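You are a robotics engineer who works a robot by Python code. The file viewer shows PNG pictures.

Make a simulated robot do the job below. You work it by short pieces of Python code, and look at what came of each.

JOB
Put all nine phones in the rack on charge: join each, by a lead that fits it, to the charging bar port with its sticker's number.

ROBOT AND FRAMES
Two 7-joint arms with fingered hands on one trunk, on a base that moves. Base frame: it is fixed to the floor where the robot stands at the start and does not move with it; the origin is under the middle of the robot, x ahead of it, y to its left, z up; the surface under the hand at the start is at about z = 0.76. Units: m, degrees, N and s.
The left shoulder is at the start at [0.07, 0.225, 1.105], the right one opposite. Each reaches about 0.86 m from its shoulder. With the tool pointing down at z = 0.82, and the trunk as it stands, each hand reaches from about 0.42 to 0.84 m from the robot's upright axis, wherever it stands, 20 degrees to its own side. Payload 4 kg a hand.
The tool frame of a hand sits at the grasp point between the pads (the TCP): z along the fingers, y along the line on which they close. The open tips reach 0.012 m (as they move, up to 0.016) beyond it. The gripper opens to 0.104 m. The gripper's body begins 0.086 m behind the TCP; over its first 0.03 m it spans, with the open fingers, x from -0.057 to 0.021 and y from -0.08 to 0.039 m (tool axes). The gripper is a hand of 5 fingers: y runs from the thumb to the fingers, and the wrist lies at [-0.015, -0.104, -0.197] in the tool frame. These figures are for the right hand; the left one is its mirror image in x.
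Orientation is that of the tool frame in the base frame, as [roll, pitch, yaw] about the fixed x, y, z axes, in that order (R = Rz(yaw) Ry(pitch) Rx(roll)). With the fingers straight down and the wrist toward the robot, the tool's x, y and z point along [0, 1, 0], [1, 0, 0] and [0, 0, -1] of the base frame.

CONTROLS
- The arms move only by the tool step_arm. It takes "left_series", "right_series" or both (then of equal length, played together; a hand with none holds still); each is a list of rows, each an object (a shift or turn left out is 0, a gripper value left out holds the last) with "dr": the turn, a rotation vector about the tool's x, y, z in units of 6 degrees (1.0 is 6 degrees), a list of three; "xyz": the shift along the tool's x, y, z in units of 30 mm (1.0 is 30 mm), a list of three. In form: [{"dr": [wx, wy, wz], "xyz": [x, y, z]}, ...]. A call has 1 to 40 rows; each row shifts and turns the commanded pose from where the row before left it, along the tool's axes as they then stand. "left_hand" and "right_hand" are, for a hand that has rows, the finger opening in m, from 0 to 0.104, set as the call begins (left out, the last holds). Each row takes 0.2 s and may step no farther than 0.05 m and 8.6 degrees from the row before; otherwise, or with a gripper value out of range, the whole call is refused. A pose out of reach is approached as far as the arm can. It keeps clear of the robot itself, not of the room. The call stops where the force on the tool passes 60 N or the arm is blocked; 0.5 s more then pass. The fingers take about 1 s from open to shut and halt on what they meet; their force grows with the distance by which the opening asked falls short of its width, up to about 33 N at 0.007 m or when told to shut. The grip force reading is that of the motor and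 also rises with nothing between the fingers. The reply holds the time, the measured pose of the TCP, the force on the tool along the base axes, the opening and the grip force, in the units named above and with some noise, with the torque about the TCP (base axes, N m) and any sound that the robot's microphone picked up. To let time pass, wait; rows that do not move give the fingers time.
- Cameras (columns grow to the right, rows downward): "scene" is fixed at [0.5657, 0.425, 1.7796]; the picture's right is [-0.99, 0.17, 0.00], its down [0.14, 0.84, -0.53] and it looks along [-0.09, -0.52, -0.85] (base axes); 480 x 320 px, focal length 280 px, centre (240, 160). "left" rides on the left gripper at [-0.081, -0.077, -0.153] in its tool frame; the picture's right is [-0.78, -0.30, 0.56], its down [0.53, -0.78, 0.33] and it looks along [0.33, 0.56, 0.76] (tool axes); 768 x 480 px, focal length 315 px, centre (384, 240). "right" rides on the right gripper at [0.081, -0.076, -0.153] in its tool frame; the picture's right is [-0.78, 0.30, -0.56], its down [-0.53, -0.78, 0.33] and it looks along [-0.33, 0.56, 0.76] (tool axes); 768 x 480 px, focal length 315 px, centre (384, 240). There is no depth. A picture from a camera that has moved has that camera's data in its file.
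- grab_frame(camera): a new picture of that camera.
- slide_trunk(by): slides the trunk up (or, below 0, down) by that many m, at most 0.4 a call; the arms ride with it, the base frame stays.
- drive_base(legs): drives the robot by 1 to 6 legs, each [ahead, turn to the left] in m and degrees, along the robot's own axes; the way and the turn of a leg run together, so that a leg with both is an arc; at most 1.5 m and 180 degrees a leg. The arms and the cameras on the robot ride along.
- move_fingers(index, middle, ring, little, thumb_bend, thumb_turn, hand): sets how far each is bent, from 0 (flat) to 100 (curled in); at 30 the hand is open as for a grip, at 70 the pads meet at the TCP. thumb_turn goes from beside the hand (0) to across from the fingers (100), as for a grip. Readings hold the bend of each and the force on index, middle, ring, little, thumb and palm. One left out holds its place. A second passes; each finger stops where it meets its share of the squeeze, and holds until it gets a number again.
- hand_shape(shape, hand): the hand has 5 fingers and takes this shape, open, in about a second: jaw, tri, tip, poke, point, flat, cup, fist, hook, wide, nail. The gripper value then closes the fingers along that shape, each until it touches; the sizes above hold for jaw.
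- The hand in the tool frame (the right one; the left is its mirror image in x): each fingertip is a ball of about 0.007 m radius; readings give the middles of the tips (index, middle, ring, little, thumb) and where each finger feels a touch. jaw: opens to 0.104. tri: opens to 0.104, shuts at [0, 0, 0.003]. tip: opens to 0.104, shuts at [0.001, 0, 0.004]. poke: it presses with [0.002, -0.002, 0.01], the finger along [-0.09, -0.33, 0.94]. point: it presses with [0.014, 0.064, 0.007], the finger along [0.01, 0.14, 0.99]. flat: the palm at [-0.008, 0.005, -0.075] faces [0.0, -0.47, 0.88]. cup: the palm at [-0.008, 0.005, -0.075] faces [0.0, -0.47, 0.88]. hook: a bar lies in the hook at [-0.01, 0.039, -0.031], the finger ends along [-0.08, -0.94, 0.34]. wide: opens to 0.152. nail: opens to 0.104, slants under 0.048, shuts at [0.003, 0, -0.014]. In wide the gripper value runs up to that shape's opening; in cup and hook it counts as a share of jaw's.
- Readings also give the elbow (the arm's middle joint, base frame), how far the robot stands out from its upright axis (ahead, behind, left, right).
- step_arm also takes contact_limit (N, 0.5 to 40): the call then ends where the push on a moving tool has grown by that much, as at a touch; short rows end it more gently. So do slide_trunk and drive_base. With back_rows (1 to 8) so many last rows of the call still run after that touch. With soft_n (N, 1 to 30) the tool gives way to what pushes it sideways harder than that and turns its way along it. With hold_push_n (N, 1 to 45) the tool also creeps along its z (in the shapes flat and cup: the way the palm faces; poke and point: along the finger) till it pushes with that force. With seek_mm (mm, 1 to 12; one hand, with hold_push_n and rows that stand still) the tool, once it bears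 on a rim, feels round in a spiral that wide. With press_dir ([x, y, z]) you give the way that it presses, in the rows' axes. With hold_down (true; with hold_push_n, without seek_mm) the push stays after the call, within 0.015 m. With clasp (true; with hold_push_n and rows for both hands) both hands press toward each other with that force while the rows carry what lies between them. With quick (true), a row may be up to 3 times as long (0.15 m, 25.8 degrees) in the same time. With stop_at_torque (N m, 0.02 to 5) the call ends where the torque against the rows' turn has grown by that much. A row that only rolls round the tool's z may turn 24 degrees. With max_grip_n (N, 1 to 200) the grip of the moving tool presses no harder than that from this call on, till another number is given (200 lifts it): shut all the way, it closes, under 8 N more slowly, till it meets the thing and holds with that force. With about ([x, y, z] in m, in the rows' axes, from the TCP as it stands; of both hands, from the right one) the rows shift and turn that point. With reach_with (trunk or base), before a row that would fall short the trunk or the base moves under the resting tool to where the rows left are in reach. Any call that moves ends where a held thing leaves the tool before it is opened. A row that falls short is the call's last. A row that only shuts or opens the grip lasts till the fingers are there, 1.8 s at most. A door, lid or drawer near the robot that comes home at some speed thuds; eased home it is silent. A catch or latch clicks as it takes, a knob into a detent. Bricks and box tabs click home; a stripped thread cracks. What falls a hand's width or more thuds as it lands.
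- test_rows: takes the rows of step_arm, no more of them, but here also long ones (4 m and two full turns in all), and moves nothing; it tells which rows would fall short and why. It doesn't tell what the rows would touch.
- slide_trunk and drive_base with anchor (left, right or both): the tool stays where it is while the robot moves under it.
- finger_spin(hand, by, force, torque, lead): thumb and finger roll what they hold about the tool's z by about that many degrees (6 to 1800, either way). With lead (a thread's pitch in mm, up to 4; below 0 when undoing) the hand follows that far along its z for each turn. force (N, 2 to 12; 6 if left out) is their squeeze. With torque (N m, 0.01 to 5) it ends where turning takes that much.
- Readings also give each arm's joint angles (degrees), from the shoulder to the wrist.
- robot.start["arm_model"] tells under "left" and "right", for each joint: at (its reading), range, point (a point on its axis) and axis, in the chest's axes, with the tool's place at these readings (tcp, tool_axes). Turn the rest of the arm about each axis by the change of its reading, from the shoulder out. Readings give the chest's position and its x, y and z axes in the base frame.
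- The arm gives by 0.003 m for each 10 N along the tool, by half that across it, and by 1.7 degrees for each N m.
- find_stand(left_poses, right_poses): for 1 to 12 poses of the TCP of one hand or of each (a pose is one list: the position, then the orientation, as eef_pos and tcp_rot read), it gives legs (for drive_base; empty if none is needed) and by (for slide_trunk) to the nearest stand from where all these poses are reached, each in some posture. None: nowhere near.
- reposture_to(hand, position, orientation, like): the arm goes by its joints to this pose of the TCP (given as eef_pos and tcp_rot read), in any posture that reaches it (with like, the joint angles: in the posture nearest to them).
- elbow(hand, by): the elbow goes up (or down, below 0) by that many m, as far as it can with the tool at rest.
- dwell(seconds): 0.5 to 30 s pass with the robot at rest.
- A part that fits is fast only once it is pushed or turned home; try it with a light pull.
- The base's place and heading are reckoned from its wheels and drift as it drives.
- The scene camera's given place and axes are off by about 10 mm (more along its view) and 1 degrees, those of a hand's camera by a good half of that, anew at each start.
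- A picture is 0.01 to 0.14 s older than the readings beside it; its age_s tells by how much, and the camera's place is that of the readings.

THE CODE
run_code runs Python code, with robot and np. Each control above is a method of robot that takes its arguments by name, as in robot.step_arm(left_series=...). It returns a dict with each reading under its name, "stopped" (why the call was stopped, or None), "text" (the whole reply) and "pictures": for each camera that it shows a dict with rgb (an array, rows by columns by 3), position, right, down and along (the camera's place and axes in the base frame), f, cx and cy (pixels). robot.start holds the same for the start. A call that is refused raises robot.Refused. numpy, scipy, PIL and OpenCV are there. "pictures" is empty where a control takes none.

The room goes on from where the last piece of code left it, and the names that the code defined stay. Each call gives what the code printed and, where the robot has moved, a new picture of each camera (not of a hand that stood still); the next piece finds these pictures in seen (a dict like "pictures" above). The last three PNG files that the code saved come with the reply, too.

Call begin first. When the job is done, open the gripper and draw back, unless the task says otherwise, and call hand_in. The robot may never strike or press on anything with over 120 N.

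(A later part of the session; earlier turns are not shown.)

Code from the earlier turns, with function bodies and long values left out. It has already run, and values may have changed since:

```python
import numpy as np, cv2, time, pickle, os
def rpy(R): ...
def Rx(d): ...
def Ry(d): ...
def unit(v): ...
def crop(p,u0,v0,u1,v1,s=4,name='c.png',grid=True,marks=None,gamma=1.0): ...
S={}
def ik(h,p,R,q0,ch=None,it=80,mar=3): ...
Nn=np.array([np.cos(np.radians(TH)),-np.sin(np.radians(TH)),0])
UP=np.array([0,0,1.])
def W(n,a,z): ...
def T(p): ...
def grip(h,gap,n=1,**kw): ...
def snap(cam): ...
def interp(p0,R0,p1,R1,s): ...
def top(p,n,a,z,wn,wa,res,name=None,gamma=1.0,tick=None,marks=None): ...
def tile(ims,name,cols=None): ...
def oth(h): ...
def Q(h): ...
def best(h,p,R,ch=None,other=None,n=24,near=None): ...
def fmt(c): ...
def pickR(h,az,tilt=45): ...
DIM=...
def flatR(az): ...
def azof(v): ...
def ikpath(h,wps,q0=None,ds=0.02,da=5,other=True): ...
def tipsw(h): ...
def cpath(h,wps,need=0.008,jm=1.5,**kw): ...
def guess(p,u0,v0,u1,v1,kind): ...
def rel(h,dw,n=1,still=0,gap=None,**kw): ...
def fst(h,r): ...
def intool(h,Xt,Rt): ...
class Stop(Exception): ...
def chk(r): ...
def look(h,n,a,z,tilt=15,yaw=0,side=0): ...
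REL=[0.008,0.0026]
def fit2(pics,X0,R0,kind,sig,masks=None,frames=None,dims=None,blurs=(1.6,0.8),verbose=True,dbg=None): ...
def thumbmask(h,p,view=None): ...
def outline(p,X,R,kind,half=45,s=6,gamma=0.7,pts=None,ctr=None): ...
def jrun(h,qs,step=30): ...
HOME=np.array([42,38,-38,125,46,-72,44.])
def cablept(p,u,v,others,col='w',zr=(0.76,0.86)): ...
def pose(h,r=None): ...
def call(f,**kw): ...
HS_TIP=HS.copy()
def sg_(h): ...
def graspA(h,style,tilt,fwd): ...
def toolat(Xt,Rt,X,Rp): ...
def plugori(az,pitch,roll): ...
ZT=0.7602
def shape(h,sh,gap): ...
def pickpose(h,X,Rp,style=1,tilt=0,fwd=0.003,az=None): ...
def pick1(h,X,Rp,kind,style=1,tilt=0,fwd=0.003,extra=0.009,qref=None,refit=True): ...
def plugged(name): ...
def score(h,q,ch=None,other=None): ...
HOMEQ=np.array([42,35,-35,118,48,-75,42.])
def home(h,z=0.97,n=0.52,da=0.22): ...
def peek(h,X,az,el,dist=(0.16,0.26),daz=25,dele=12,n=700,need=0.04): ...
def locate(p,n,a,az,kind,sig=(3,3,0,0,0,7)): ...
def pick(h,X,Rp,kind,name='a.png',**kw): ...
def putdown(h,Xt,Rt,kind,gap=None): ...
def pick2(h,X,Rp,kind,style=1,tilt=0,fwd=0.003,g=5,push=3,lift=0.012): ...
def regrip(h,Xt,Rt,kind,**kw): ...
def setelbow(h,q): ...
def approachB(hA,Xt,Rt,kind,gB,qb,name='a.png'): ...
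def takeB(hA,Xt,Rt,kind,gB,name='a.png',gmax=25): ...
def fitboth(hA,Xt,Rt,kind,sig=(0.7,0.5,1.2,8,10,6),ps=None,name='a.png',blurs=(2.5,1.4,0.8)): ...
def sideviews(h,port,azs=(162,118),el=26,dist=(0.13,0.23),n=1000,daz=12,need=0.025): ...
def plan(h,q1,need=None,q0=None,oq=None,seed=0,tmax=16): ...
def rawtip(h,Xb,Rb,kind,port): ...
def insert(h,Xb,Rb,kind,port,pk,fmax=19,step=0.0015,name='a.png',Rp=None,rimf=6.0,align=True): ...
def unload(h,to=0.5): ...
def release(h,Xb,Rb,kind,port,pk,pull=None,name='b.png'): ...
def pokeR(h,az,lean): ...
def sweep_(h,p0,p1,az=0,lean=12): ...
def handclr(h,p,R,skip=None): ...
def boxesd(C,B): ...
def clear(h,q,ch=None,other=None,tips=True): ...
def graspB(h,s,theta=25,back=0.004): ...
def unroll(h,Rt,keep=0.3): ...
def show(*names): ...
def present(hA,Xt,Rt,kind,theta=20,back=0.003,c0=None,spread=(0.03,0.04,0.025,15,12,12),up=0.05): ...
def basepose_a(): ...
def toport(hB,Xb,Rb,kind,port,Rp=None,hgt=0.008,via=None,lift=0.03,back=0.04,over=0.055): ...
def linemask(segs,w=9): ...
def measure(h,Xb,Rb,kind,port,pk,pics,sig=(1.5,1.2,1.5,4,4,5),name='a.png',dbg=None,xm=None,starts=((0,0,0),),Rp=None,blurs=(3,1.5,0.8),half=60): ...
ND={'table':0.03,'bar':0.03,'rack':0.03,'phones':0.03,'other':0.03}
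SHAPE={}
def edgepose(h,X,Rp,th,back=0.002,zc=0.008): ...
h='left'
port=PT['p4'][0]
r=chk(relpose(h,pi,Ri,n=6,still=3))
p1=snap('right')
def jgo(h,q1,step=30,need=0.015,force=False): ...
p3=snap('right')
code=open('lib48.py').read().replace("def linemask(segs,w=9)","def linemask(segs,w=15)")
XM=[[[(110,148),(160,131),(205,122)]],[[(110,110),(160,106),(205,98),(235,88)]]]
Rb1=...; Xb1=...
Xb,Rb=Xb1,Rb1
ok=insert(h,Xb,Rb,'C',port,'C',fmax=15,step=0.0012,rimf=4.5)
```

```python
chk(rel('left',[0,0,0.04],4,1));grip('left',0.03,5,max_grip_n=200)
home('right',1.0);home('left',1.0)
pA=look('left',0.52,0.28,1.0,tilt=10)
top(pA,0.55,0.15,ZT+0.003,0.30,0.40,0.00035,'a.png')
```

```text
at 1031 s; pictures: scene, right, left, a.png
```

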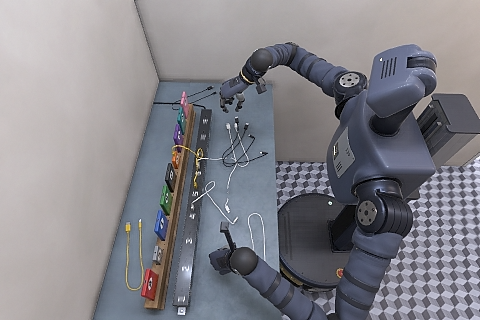

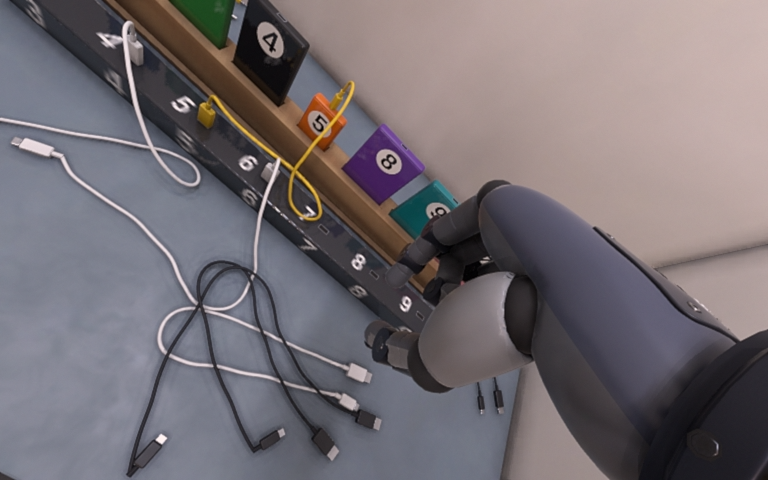

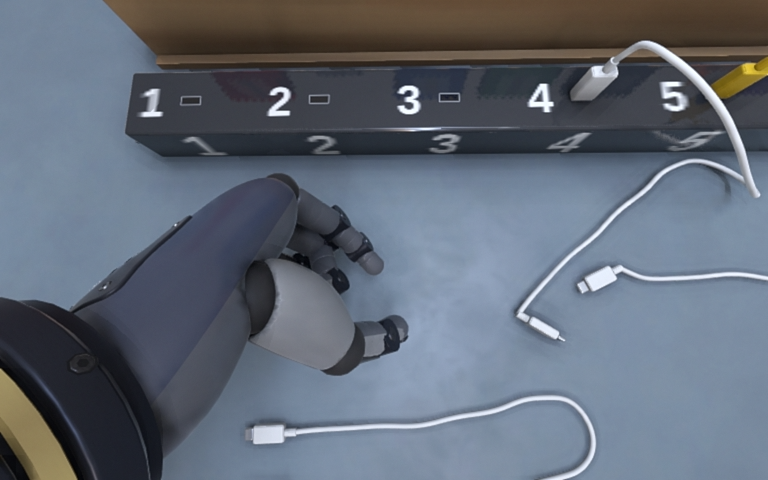

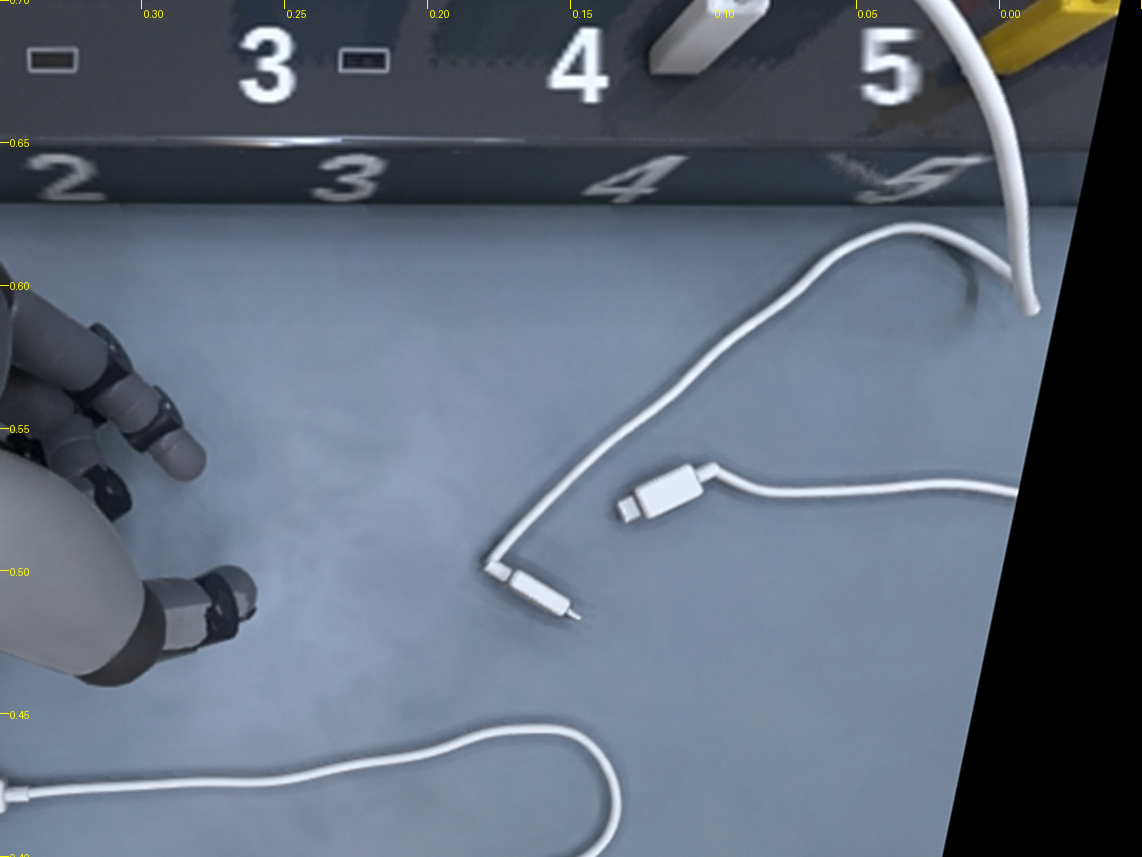

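```python
code='''
def topple(h,X,az,side=1,d0=0.019,d1=-0.003,hz=0.0145):
    """push toward azimuth az+90*side"""
    c=T(X)[:2];a=np.radians(az+90*side);d=np.array([np.cos(a),np.sin(a)]);out=[]
    if S[h+'_shape']!='poke': chk(call(robot.hand_shape,shape='poke',hand=h))
    for z in (-75,-50,-25,0,25,50,75):
        R_=pokeR(h,z,8);G=W(c[0],c[1],ZT+hz)-R_@np.array(S[h+'_fingertips'][0]);q,ok=ik(h,G,R_,np.array(HOMEQ,float))
        if ok: out.append((min(score(h,q,other=Q(oth(h))),1.2)-np.abs(q-HOMEQ).max()/150,z,q.round()))
    out.sort(key=lambda o:-o[0]);print(out[0]);sweep_(h,c-d*d0,c-d*d1,az=out[0][1],lean=8,hz=hz)
'''
open('lib54.py','w').write(code);exec(code)
X,R=fit2([pA],W(0.491,0.163,ZT+0.0062),flatR(-121)@Rx(90),'C',(3,0,3,0,6,0),blurs=(2,0.8));print(T(X),azof(R[:,0]))
outline(pA,X,R,'C',40,7).save('b.png')
topple('left',X,azof(R[:,0]),side=-1)
```

```text
fit2 C x -2.7(0.1) z -0.6(0.0) P 0.1(0.2) rms 7.3 
[0.4929 0.165  0.7664] -120.89389352053686
(np.float64(0.42096864774057186), -75, array([ 22.,  49., -35., 104., 107., -53., -60.]))
  tips [[-0.0015, 0.0002, 0.0026], [-0.0066, -0.0032, -0.041]] touch [] ff [0.0, 0.1, 0.1, 0.0, 0.1, 0.1] grip 0.1 gap 0.0 h [14.  51.5] F [-0.2 -0.1 -0. ] 
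  tips [[-0.0015, 0.0002, 0.0026], [-0.0066, -0.0032, -0.041]] touch [] ff [0.0, 0.0, 0.0, 0.0, 0.1, 0.1] grip 0.0 gap 0.0 h [14.  51.5] F [-0.2  0.2 -0.2]
at 1048 s; pictures: scene, left, b.png, a.png
```

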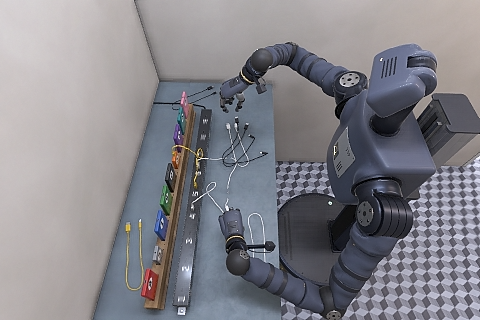

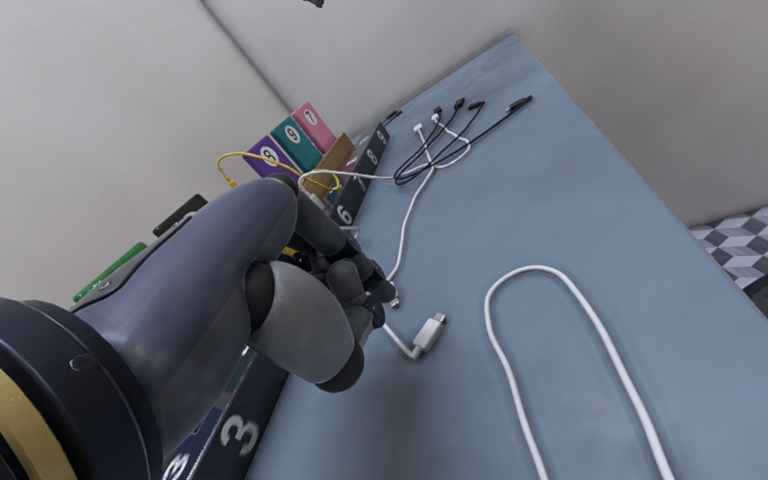

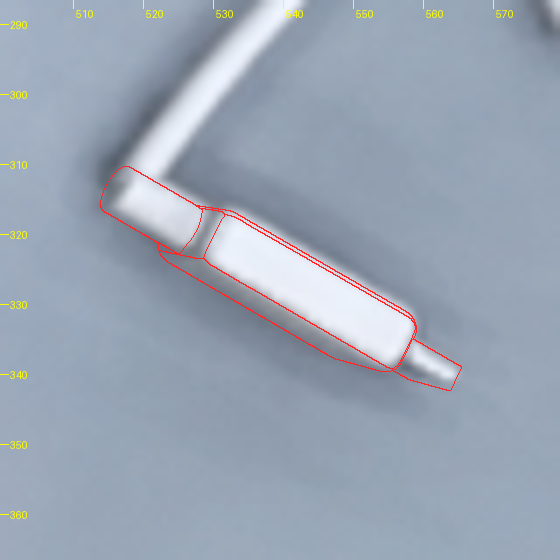

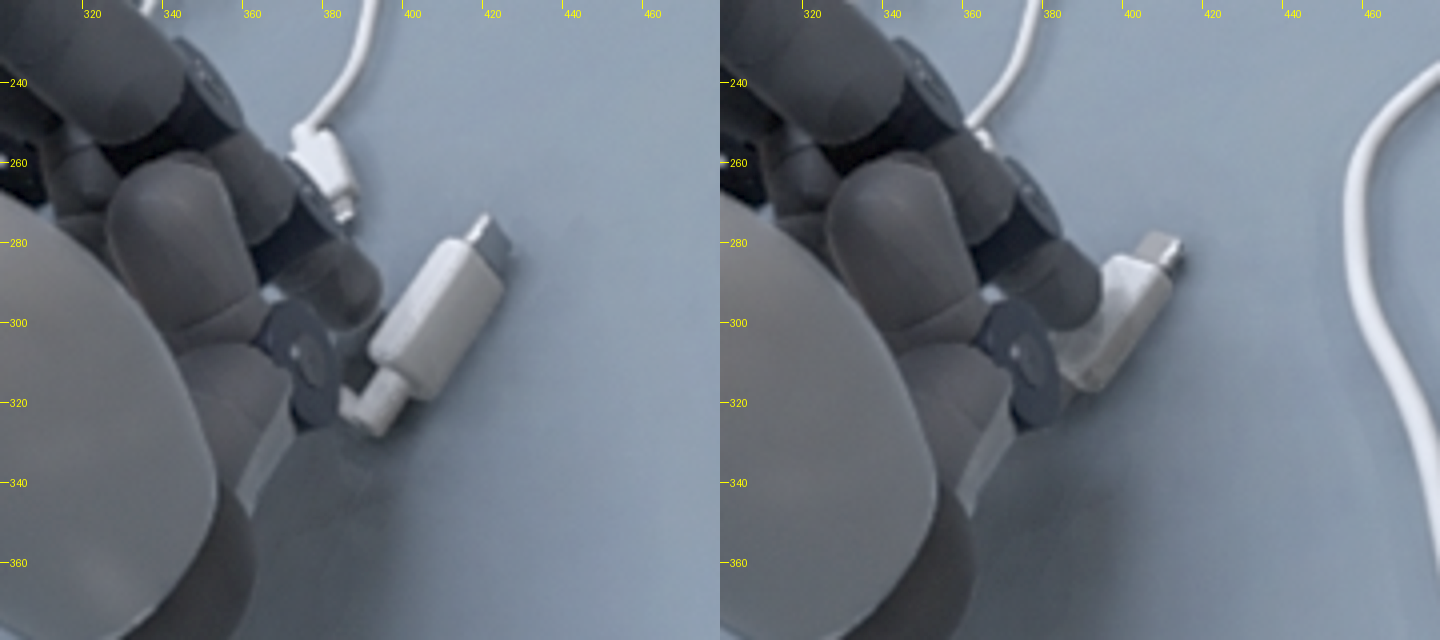

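```python
p=snap('left');X,R=guess(p,428,332,438,319,'C');X,R=locate(p,*T(X)[:2],azof(R[:,0]),'C')
outline(p,X,R,'C',40,7).save('b.png')
home('left',1.0,da=0.30);shape('left','tip',0.024)
G,Rg=pickpose('right',X,R);q,sc=best('right',G,Rg,near=np.array(HOMEQ));print(q.round(),sc)
X,R,i0=pick1('right',X,R,'C',qref=q);i0.save('a.png')
```

```text
fit2 C x 0.1(0.1) y 1.6(0.0) Y 5.6(0.3) rms 7.2 
  at [0.486  0.1684 0.7634] az -123.4
[  67.  -10.  -96.   84.   39. -109.  126.] 0.2502245055428467
fit2 C x -1.5(0.1) y 0.4(0.0) Y -0.5(0.2) rms 6.2
at 1067 s; pictures: scene, right, left, b.png, a.png
```

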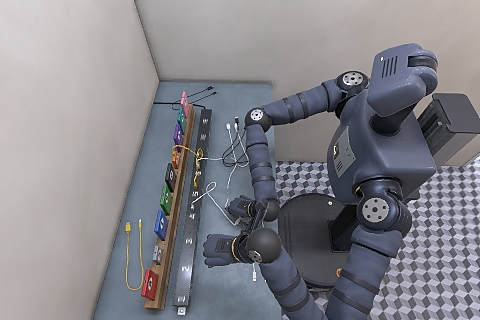

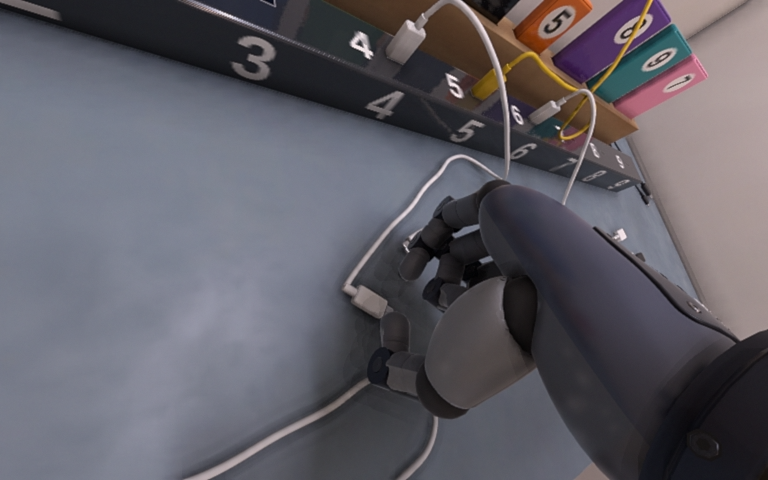

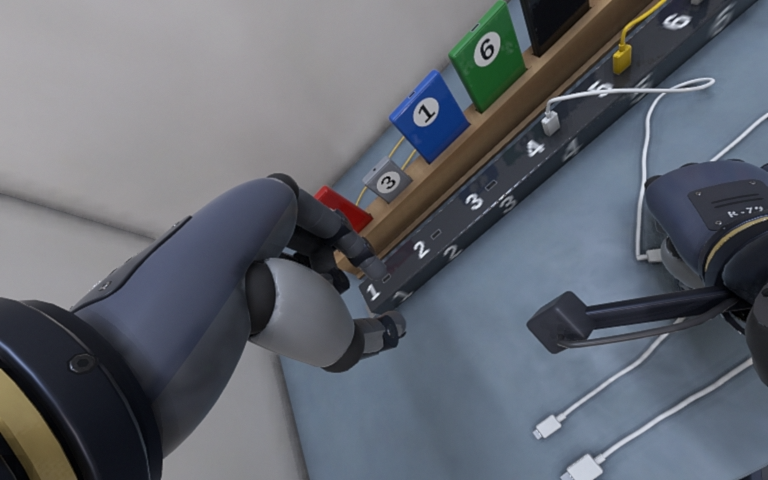

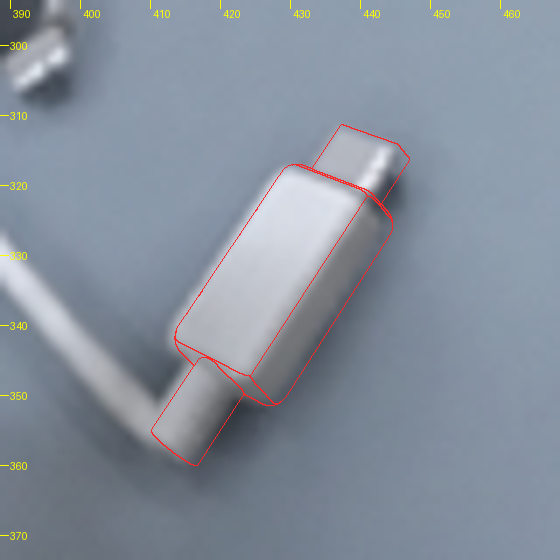

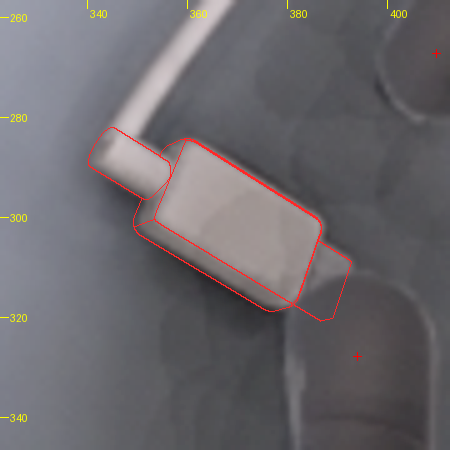

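```python
Xt,Rt,i1=pick2('right',X,R,'C');i1.save('a.png');print(rpy(graspA('right',1,0,0)[1].T@Rt).round(1),Q('right').round())
```

```text
tips [[0.0029, 0.0183, -0.0128], [0.0021, -0.018, -0.0154]] touch [[0.0053, 0.0138, -0.0074]] ff [0.7, 0.1, 0.1, 0.0, 0.0, 0.0] grip 0.0 gap 0.0219 h [5.8 8.4] F [-1.  -0.8  0.2] stopped in row 9 (right hand): the force on the tool changed by as much as was asked; the commanded pose now lies on the row's line, as far along as the tool got
  tips [[0.0014, 0.0181, -0.0142], [0.0021, -0.018, -0.0154]] touch [[0.005, 0.0143, -0.0066]] ff [3.0, 0.0, 0.1, 0.0, 0.0, 0.0] grip 0.1 gap 0.0213 h [7.3 8.5] F [ 0.5 -0.6  2.5] 
  tips [[0.0031, 0.0098, -0.0144], [0.0028, -0.0125, -0.0152]] touch [[0.003, 0.0066, -0.0107], [0.0019, -0.0062, -0.0121]] ff [5.8, 0.0, 0.0, 0.1, 4.2, 0.0] grip 5.4 gap 0.0085 h [7.4 8.2] F [ 0.3 -0.9  2.6] 
  tips [[0.0034, 0.0103, -0.0144], [0.0032, -0.0129, -0.0153]] touch [[0.0021, 0.0051, -0.012], [0.0023, -0.0066, -0.0124]] ff [3.6, 0.0, 0.0, 0.1, 3.5, 0.1] grip 5.8 gap 0.0079 h [18.6 19.6] F [-0.1  0.2 -0.3] 
fit2 C x -1.8(0.2) y -0.0(0.2) z -0.0(0.3) R 1.0(1.3) P -1.8(0.7) Y 1.6(0.4) rms 6.6 
  in hand [ 0.0054 -0.0011 -0.0102]
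[ 1.2 -1.9  1.4] [  70.  -10.  -97.   85.   42. -109.  128.]
at 1075 s; pictures: scene, right, a.png
```

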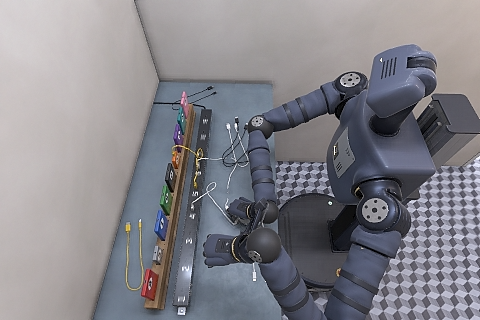

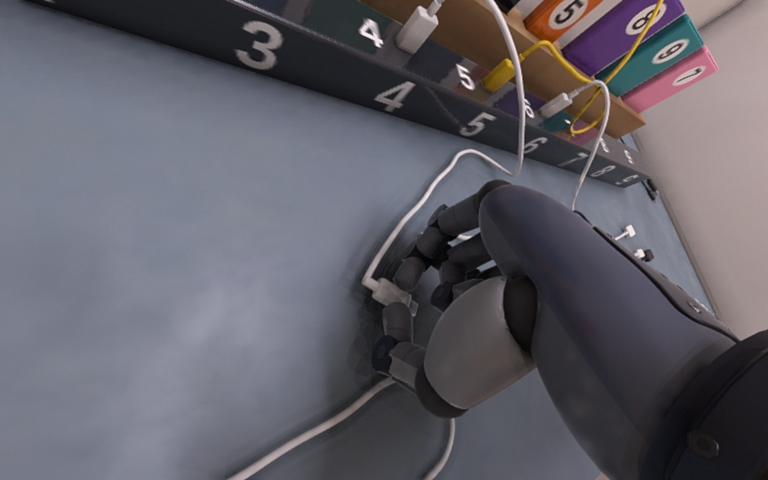

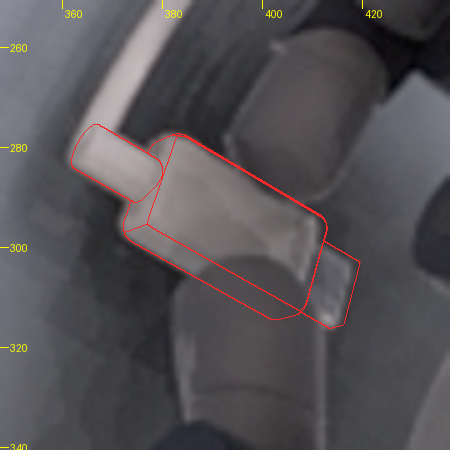

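```python
Xt,Rt,gB=present('right',Xt,Rt,'C',theta=15,back=0.003,c0=[0.52,0.05,0.89,-40,35,25])
```

```text
handover 1.2 [  0.519   0.047   0.877 -48.536  37.306  17.516] [ 33.  34. -41. 114.  66. -51.  27.] [ 33.  45. -50. 113. 115. -22. -65.]
  tips [[0.0039, 0.0099, -0.0151], [0.0028, -0.0135, -0.0147]] touch [[-0.0006, 0.0041, -0.0085], [0.0004, -0.0085, -0.0089]] ff [4.0, 0.0, 0.0, 0.1, 3.9, 0.0] grip 5.2 gap 0.0063 h [121.6 115.7] F [-0.1  0.3 -0.4] 
fit2 C x 0.0(0.1) y -1.6(0.1) z -2.8(0.2) R 3.4(1.0) P -11.9(0.9) Y 0.9(0.4) rms 9.1 
  in A [ 0.0052 -0.0026 -0.0074] [  4.5 -13.8   1.7]
at 1094 s; pictures: scene, right, left, a.png
```

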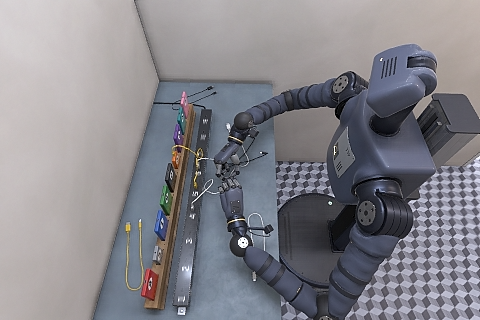

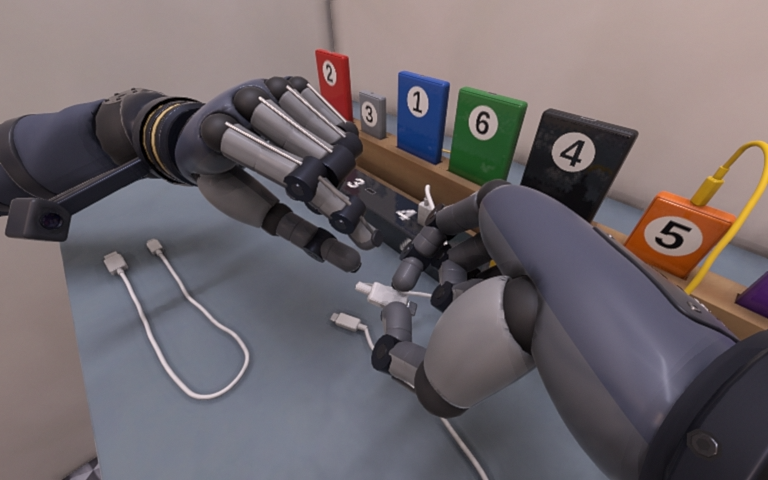

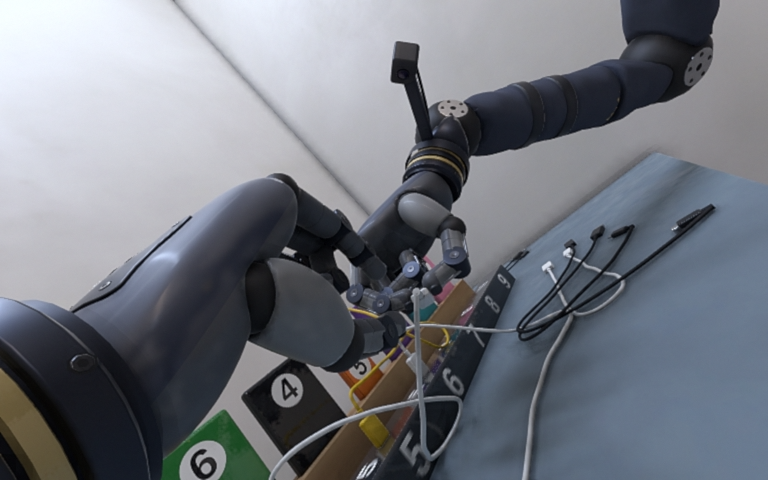

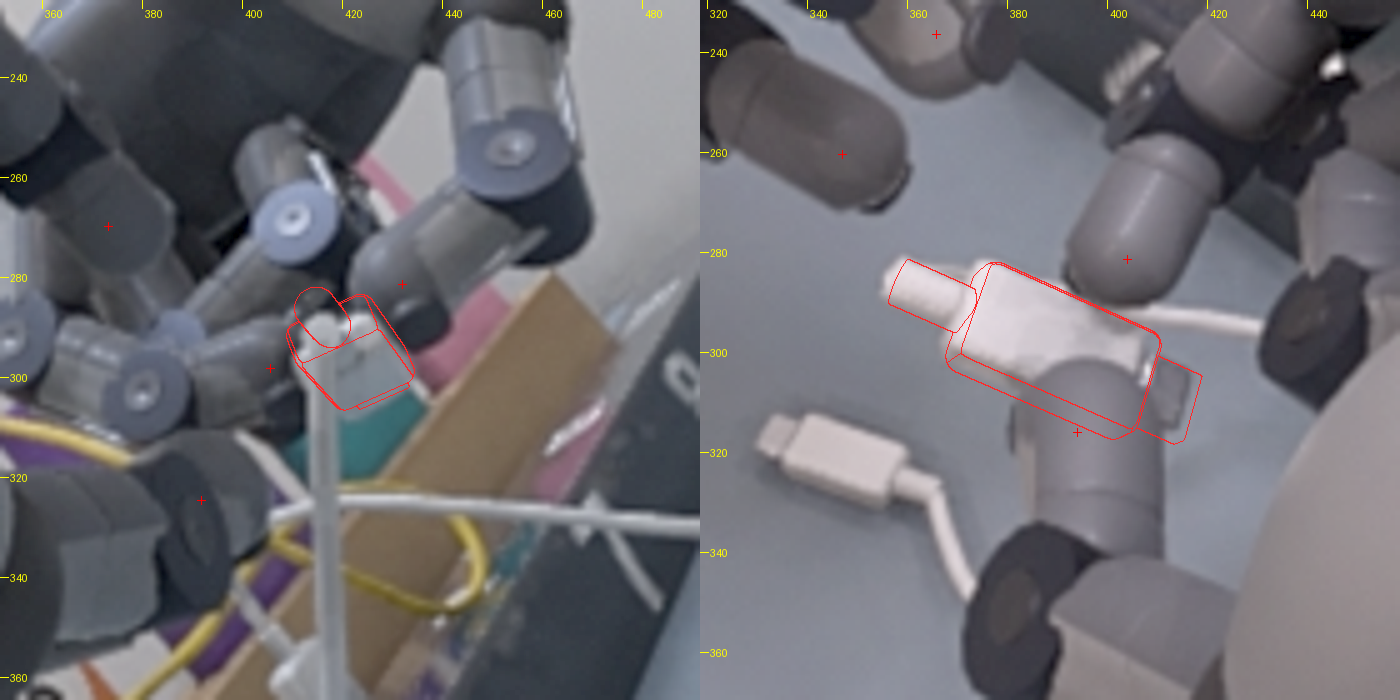

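```python
ps=[snap('left'),snap('right')]
Xt,Rt=fitboth('right',Xt,Rt,'C',ps=ps);print(Xt,rpy(graspA('right',1,0,0)[1].T@Rt).round(1))
X,Rp=intool('right',Xt,Rt);rear=X-Rp[:,0]*(DIM['C'][0]/2+REL[0]);print('rear',T(rear),REL)
for uv in ((417,350),(420,400),(424,440)):
    c=cablept(ps[0],*uv,[ps[1],snap('scene')],zr=(0.762,0.89));print(T(c))
for uv in ((410,293),(428,295)):
    c=cablept(ps[1],*uv,[ps[0]],zr=(0.762,0.89));print('r',T(c),T(unit(c-rear)))
show('handgap','hsph')
```

```text
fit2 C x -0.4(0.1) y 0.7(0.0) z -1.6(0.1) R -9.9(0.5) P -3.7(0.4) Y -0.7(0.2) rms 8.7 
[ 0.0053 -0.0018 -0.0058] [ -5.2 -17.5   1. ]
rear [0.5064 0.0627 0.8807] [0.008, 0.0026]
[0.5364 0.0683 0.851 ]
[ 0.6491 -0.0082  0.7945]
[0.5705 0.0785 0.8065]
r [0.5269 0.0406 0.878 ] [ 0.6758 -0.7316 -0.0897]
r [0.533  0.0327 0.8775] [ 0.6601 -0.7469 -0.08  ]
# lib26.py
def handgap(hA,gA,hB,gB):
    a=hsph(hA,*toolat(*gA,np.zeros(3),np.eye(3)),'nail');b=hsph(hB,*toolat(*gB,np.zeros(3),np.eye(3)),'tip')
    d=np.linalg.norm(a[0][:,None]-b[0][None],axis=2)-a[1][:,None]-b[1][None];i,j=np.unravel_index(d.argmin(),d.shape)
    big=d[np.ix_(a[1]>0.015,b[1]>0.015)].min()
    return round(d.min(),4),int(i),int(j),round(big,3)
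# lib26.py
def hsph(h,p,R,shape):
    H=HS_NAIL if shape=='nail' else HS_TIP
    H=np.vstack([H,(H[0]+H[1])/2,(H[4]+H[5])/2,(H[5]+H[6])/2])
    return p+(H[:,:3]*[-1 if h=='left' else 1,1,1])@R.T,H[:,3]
at 1094 s; pictures: a.png
```

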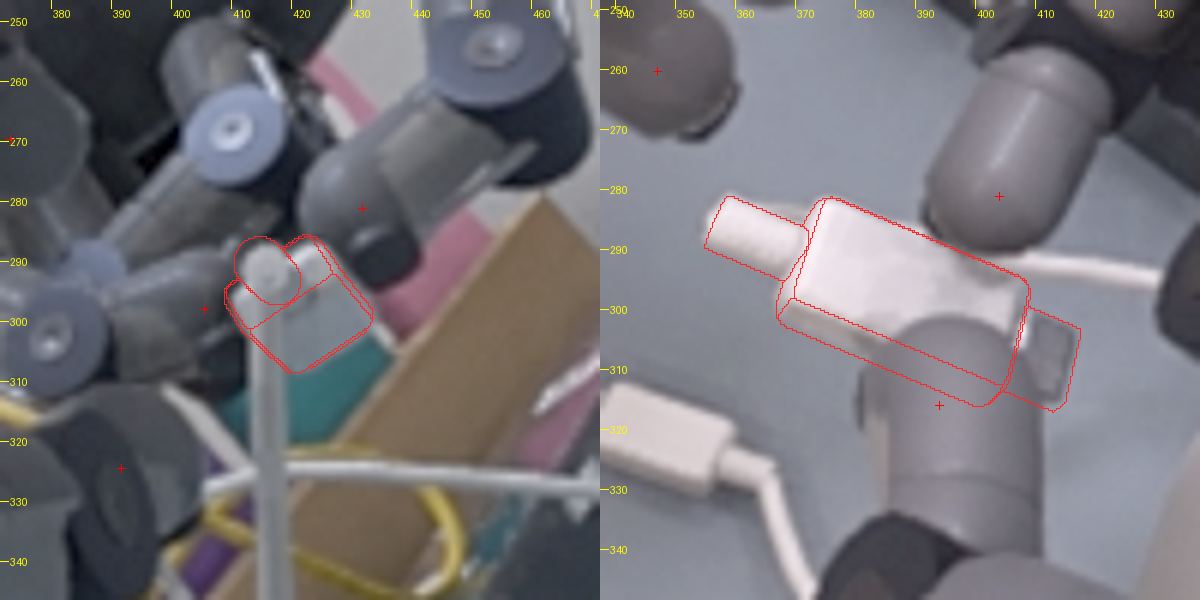

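```python
code='''
def cableclr(hB,gB,X,Rp,cd,kind):
    rear=X-Rp[:,0]*(DIM[kind][0]/2+REL[0]);pts=rear+np.outer(np.linspace(0.004,0.08,14),cd);p,R=toolat(*gB,X,Rp);L=(pts-p)@R
    sx=-1 if hB=='left' else 1;H=HS_TIP.copy();H[:,0]*=sx;H[0,1]=-0.012;H[1,1]=-0.027;H[4,1]=0.011;H[5,1]=0.026
    H=np.vstack([H[:15],(H[0]+H[1])/2,(H[1]+H[2])/2,(H[4]+H[5])/2,(H[5]+H[6])/2])
    return (np.linalg.norm(L[:,None]-H[None,:,:3],axis=2)-H[None,:,3]).min()-0.0017,(R.T@cd)*[sx,1,1]
def handsearch2(hA,c0,spread,gA,gB,cd,kind,n=600,seed=0,top=5,cmin=0.001):
    global SHAPE
    hB=oth(hA);SHAPE={hA:'nail',hB:'tip'};rs=np.random.RandomState(seed);c0=np.array(c0,float);out=[]
    try:
        for i in range(n):
            z=rs.uniform(-1,1,6);v=c0+z*spread;X=W(*v[:3]);Rp=plugori(*v[3:]);cc,dl=cableclr(hB,gB,X,Rp,cd,kind)
            if cc<cmin or dl[0]<0: continue
            qa,ok=ik(hA,*toolat(*gA,X,Rp),HOME,it=30)
            if not ok: continue
            qb,ok=ik(hB,*toolat(*gB,X,Rp),HOME,it=30)
            if not ok: continue
            cb=clear(hB,qb);ca=clear(hA,qa);sc=min(score(hA,qa),score(hB,qb),min(cb['table'],cb['bar'],ca['table'],ca['bar'],ca['phones'],cb['phones'])/0.03,1.1)
            out.append((sc+min(cc,0.006)*40-0.04*(z**2).sum(),v,qa,qb,sc,cc,dl))
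    finally: SHAPE={}
    out.sort(key=lambda o:-o[0]);print(len(out))
    for o in out[:top]: print('  %.2f cc %.4f'%o[4:6],o[1].round(3),o[2].round(),o[3].round(),o[6].round(2))
    return out
'''
open('lib55.py','w').write(code);exec(code)
cd=unit(W(0.5364,0.0683,0.851)-rear);print(T(cd),cableclr('left',gB,X,Rp,cd,'C'))
gA=graspA('right',1,0,0.003)
for nm,c in (('now',cd),('down',-UP)):
    print(nm);o=handsearch2('right',[0.53,0.04,0.93,-45,20,55],np.array([0.05,0.08,0.05,35,40,45]),gA,graspB('left',1,20,0.003),c,'C',n=900)
```

```text
[ 0.7038  0.1312 -0.6982] (np.float64(0.0003251913537845061), array([-0.6822, -0.6223,  0.3838]))
now
208
  1.10 cc 0.0064 [  0.528   0.039   0.958 -43.009  -4.412  83.277] [  9.  26. -32. 114.  -2.  16.  28.] [ 101.   48. -121.  117.   40.   21.  -34.] [ 0.49 -0.66  0.57]
  1.10 cc 0.0075 [  0.559  -0.017   0.964 -33.69  -15.278  82.988] [ 35.  48. -56. 103.  25.  37.  16.] [ 64.  42. -82. 115.  12.   1. -26.] [ 0.59 -0.59  0.55]
  1.10 cc 0.0057 [  0.579  -0.005   0.946 -61.567 -18.348  78.254] [  6.  21. -24. 116. -28.   5.  33.] [ 76.  34. -97.  82.   9.  56. -14.] [ 0.55 -0.82  0.19]
  1.10 cc 0.0045 [  0.567   0.014   0.925 -52.621 -15.838  73.412] [ 10.  28. -31. 115. -12.   5.  27.] [ 70.  40. -93.  91.  10.  46. -15.] [ 0.47 -0.83  0.3 ]
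  1.03 cc 0.0065 [  0.557   0.008   0.942 -58.451 -12.043  84.173] [  1.  14. -21. 113. -27.  17.  33.] [  88.   39. -110.   95.   16.   43.  -19.] [ 0.59 -0.74  0.33]
down
753
  1.10 cc 0.0096 [  0.535   0.074   0.94  -41.858  13.892  68.13 ] [ 13.  24. -37. 119.   6.  -8.  37.] [  46.   47.  -49.  112.  119.  -43. -104.] [ 0.76 -0.36  0.53]
  1.10 cc 0.0073 [  0.547   0.015   0.951 -35.257  11.933  48.858] [ 35.  46. -44. 119.  63. -20.   8.] [  80.   47. -100.  113.   51.   16.  -14.] [ 0.62 -0.64  0.45]
  1.10 cc 0.0064 [  0.53    0.076   0.92  -30.837  34.769  60.527] [ 26.  35. -48. 114.  51.  -6.  28.] [ 50.  47. -52. 116.  95. -43. -59.] [ 0.48 -0.4   0.78]
  1.10 cc 0.0070 [  0.53    0.005   0.91  -27.945  14.969  47.691] [ 34.  50. -48. 114. 106. -18. -33.] [ 49.  44. -72. 118.  33.  -3. -10.] [ 0.58 -0.65  0.49]
  1.10 cc 0.0067 [  0.553   0.04    0.947 -24.045  25.126  52.403] [ 35.  39. -42. 108. 105. -26. -24.] [ 56.  47. -65. 120.  68. -21. -31.] [ 0.53 -0.55  0.64]
at 1094 s; pictures: none, as the robot has not moved
```

```python
Rl=pose('left')[1];chk(rel('left',-Rl[:,2]*0.06+[0,0,0.03],4,1));home('left',1.0,da=0.27)
Xw,Rw=W(0.465,0.04,ZT+0.014),flatR(-85)@Ry(-8)
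p1,R1=toolat(Xt,Rt,Xw,Rw);R1=pickR('right',-85,0);p1=Xw-R1@Xt;p0,R0=pose('right')
wps=[(0.5*(p0+p1)+[0,0,-0.015],interp(p0,R0,p1,R1,0.7)[1]),(p1+[0,0,0.012],R1),(p1,R1)]
r=chk(cpath('right',wps,ds=0.012,da=4,still=2));fst('right',r)
X,R=putdown('right',Xt,Rt,'C');p=snap('right')
X,R=fit2([p],X,R,'C',[2,2,0,0,0,6],masks=[thumbmask('right',p)],blurs=(2.2,0.8));outline(p,X,R,'C',60,5,pts=tipsw('right')).save('a.png');print(T(X),azof(R[:,0]))
```

```text
tips [[0.0034, 0.009, -0.0133], [0.0017, -0.0122, -0.0155]] touch [[-0.0005, 0.0038, -0.0079], [-0.0024, -0.0084, -0.0078]] ff [3.3, 0.0, 0.0, 0.1, 3.4, 0.0] grip 4.5 gap 0.0066 h [21.2 23.4] F [0.2 0.  0.4] 
fit2 C x -2.4(0.1) y -2.3(0.1) Y 12.9(0.3) rms 7.8 
[0.4621 0.0435 0.7634] -70.67646064763134
at 1114 s; pictures: scene, right, left, a.png
```

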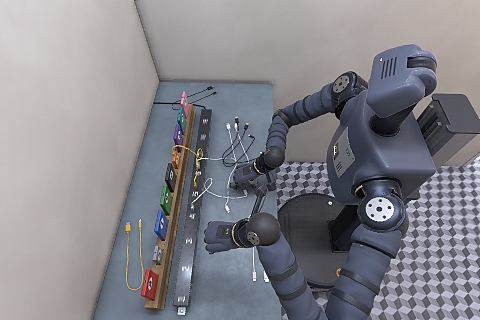

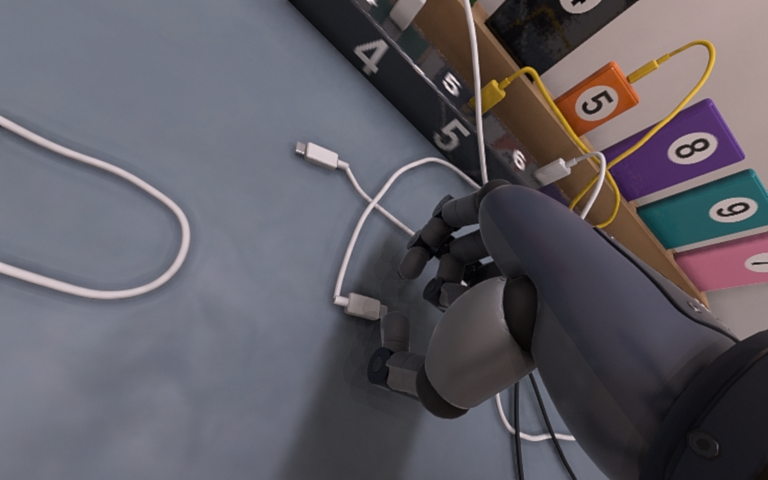

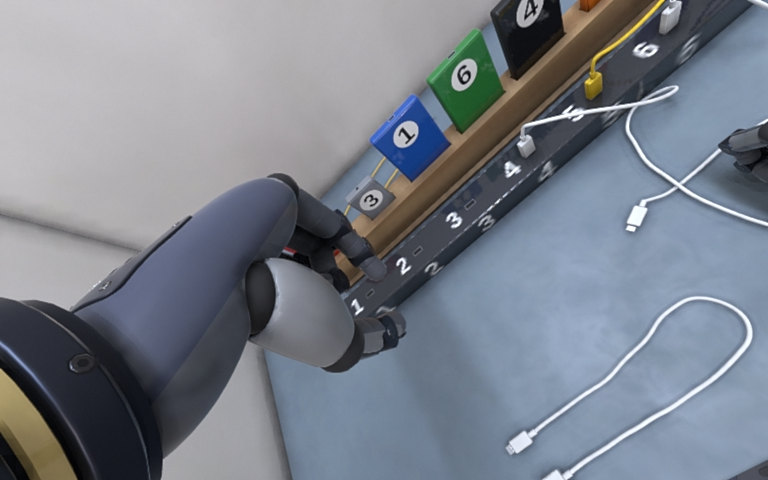

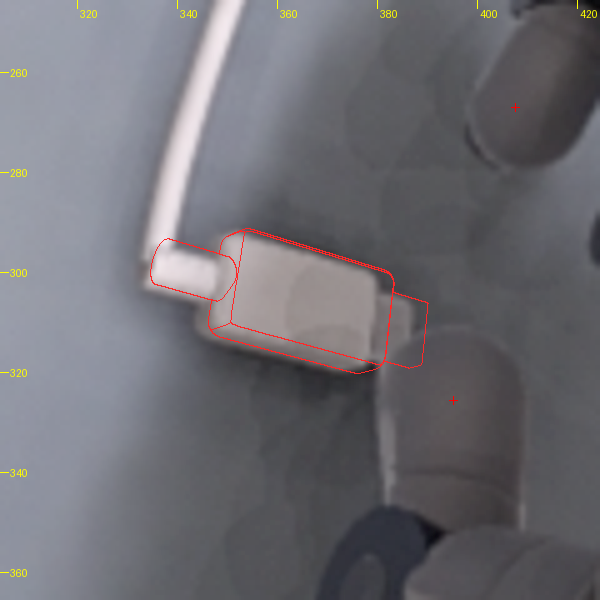

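```python
code='''
def carry2(hA,Xt,Rt,HX,HR,hv):
    """lift, rolling early"""
    X,Rp=intool(hA,Xt,Rt);az0=azof(Rp[:,0]);az1,pt,ro=hv;az0=az1+(az0-az1+180)%360-180;g=graspA(hA,1,0,0.003)[1];wps=[]
    for s,sz,sr in((0.05,0.15,0.25),(0.3,0.4,0.6),(0.65,0.75,0.85),(1,1,1)):
        P=X+(HX-X)*s;P[2]=X[2]+(HX[2]-X[2])*sz;wps.append(toolat(Xt,g,P,plugori(az0+(az1-az0)*s,pt*sr,ro*sr)))
    qs,m=ikpath(hA,wps);print('  carry',fmt(m))
    if m['wall']<0.03: raise Stop('wall')
    return chk(cpath(hA,wps,ds=0.012,da=4,still=2))
def present2(hA,Xt,Rt,kind,theta=18,back=0.003,c0=None,spread=(0.02,0.04,0.02,12,12,10),cd=None,go_=True):
    hB=oth(hA);gA=graspA(hA,1,0,0.003);gB=graspB(hB,1,theta,back);s=sg_(hA)
    o=handsearch2(hA,c0 or [0.54,0.045,0.935,-40*s,8,68*s],np.array(spread),gA,gB,unit(-UP+0.3*Nn) if cd is None else cd,kind,n=200,top=1)[0]
    _,v,qa,qb=o[:4];carry2(hA,Xt,Rt,W(*v[:3]),plugori(*v[3:]),v[3:]);setelbow(hA,qa);fst(hA,S)
    if min(S[hA+'_finger forces'][0],S[hA+'_finger forces'][4])<0.5: raise Stop('lost')
    Xt,Rt,ps=approachB(hA,Xt,Rt,kind,gB,qb);print('  in A',Xt,rpy(gA[1].T@Rt).round(1))
    return Xt,Rt,gB
'''
open('lib56.py','w').write(code);exec(code)
X,R=fit2([p],X-R[:,0]*0.0015,R,'C',[2,2,0,0,0,6],masks=[thumbmask('right',p)],blurs=(1.6,0.8));i0=outline(p,X,R,'C',45,5,pts=tipsw('right'))
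Xt,Rt,i1=pick2('right',X,R,'C',fwd=0.002);tile([i0,i1],'b.png');print(rpy(graspA('right',1,0,0)[1].T@Rt).round(1))
if Xt[2]<-0.0085: Xt,Rt,gB=present2('right',Xt,Rt,'C')
```

```text
fit2 C x -1.1(0.1) y -0.9(0.0) Y 0.9(0.2) rms 6.5 
  tips [[0.0017, 0.0178, -0.0136], [0.0017, -0.0176, -0.0155]] touch [[0.0058, 0.0128, -0.0072]] ff [1.7, 0.0, 0.1, 0.1, 0.0, 0.0] grip 0.0 gap 0.0208 h [7.1 9. ] F [0.6 1.  2.3] stopped in row 9 (right hand): the force on the tool changed by as much as was asked; the commanded pose now lies on the row's line, as far along as the tool got
  tips [[0.0017, 0.0178, -0.0136], [0.0017, -0.0176, -0.0155]] touch [[0.0067, 0.0139, -0.0066]] ff [2.7, 0.1, 0.0, 0.0, 0.0, 0.1] grip 0.1 gap 0.0213 h [6.7 8.6] F [-0.4  0.   1.8] 
  tips [[0.004, 0.0111, -0.015], [0.0031, -0.0129, -0.0161]] touch [[0.0035, 0.0095, -0.0104], [0.003, -0.0066, -0.0134]] ff [5.7, 0.0, 0.1, 0.0, 3.5, 0.0] grip 4.6 gap 0.0097 h [7.4 8.5] F [ 0.3 -0.2  2.2] 
  tips [[0.0038, 0.0097, -0.013], [0.0029, -0.0132, -0.0151]] touch [[0.0016, 0.0051, -0.0113], [0.0026, -0.0065, -0.0128]] ff [3.4, 0.1, 0.1, 0.1, 3.4, 0.0] grip 5.2 gap 0.0075 h [17.  19.1] F [-0.3  0.   0. ] 
fit2 C x -0.3(0.2) y -0.2(0.2) z -1.4(0.3) R -5.0(1.2) P -1.6(0.7) Y 3.4(0.4) rms 7.9 
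  in hand [ 0.0043 -0.0008 -0.0095]
[-5.2 -1.5  3.6]
200
  1.10 cc 0.0079 [  0.547   0.033   0.944 -36.66    5.58   66.635] [ 24.  40. -44. 116.  29.   2.  22.] [  89.   48. -111.  114.   46.   18.  -25.] [ 0.65 -0.53  0.55]
  carry {'table': 0.033, 'bar': 0.129, 'rack': 0.178, 'phones': 0.165, 'wall': 0.143, 'body': 0.089, 'other': 0.245, 'jm': 12.262}
  tips [[0.0039, 0.0095, -0.013], [0.0019, -0.0125, -0.0153]] touch [[0.001, 0.004, -0.0106], [0.0022, -0.0082, -0.0105]] ff [4.3, 0.0, 0.0, 0.0, 4.5, 0.0] grip 5.3 gap 0.0064 h [194.  174.6] F [-0.   0.2  0. ] 
fit2 C x -0.3(0.1) y -0.1(0.1) z -1.9(0.2) R -8.7(0.6) P -3.5(0.4) Y -1.6(0.3) rms 8.0 
  in A [ 0.0046 -0.001  -0.0075] [-13.8  -5.2   2.6]
at 1138 s; pictures: scene, right, left, b.png, a.png
```

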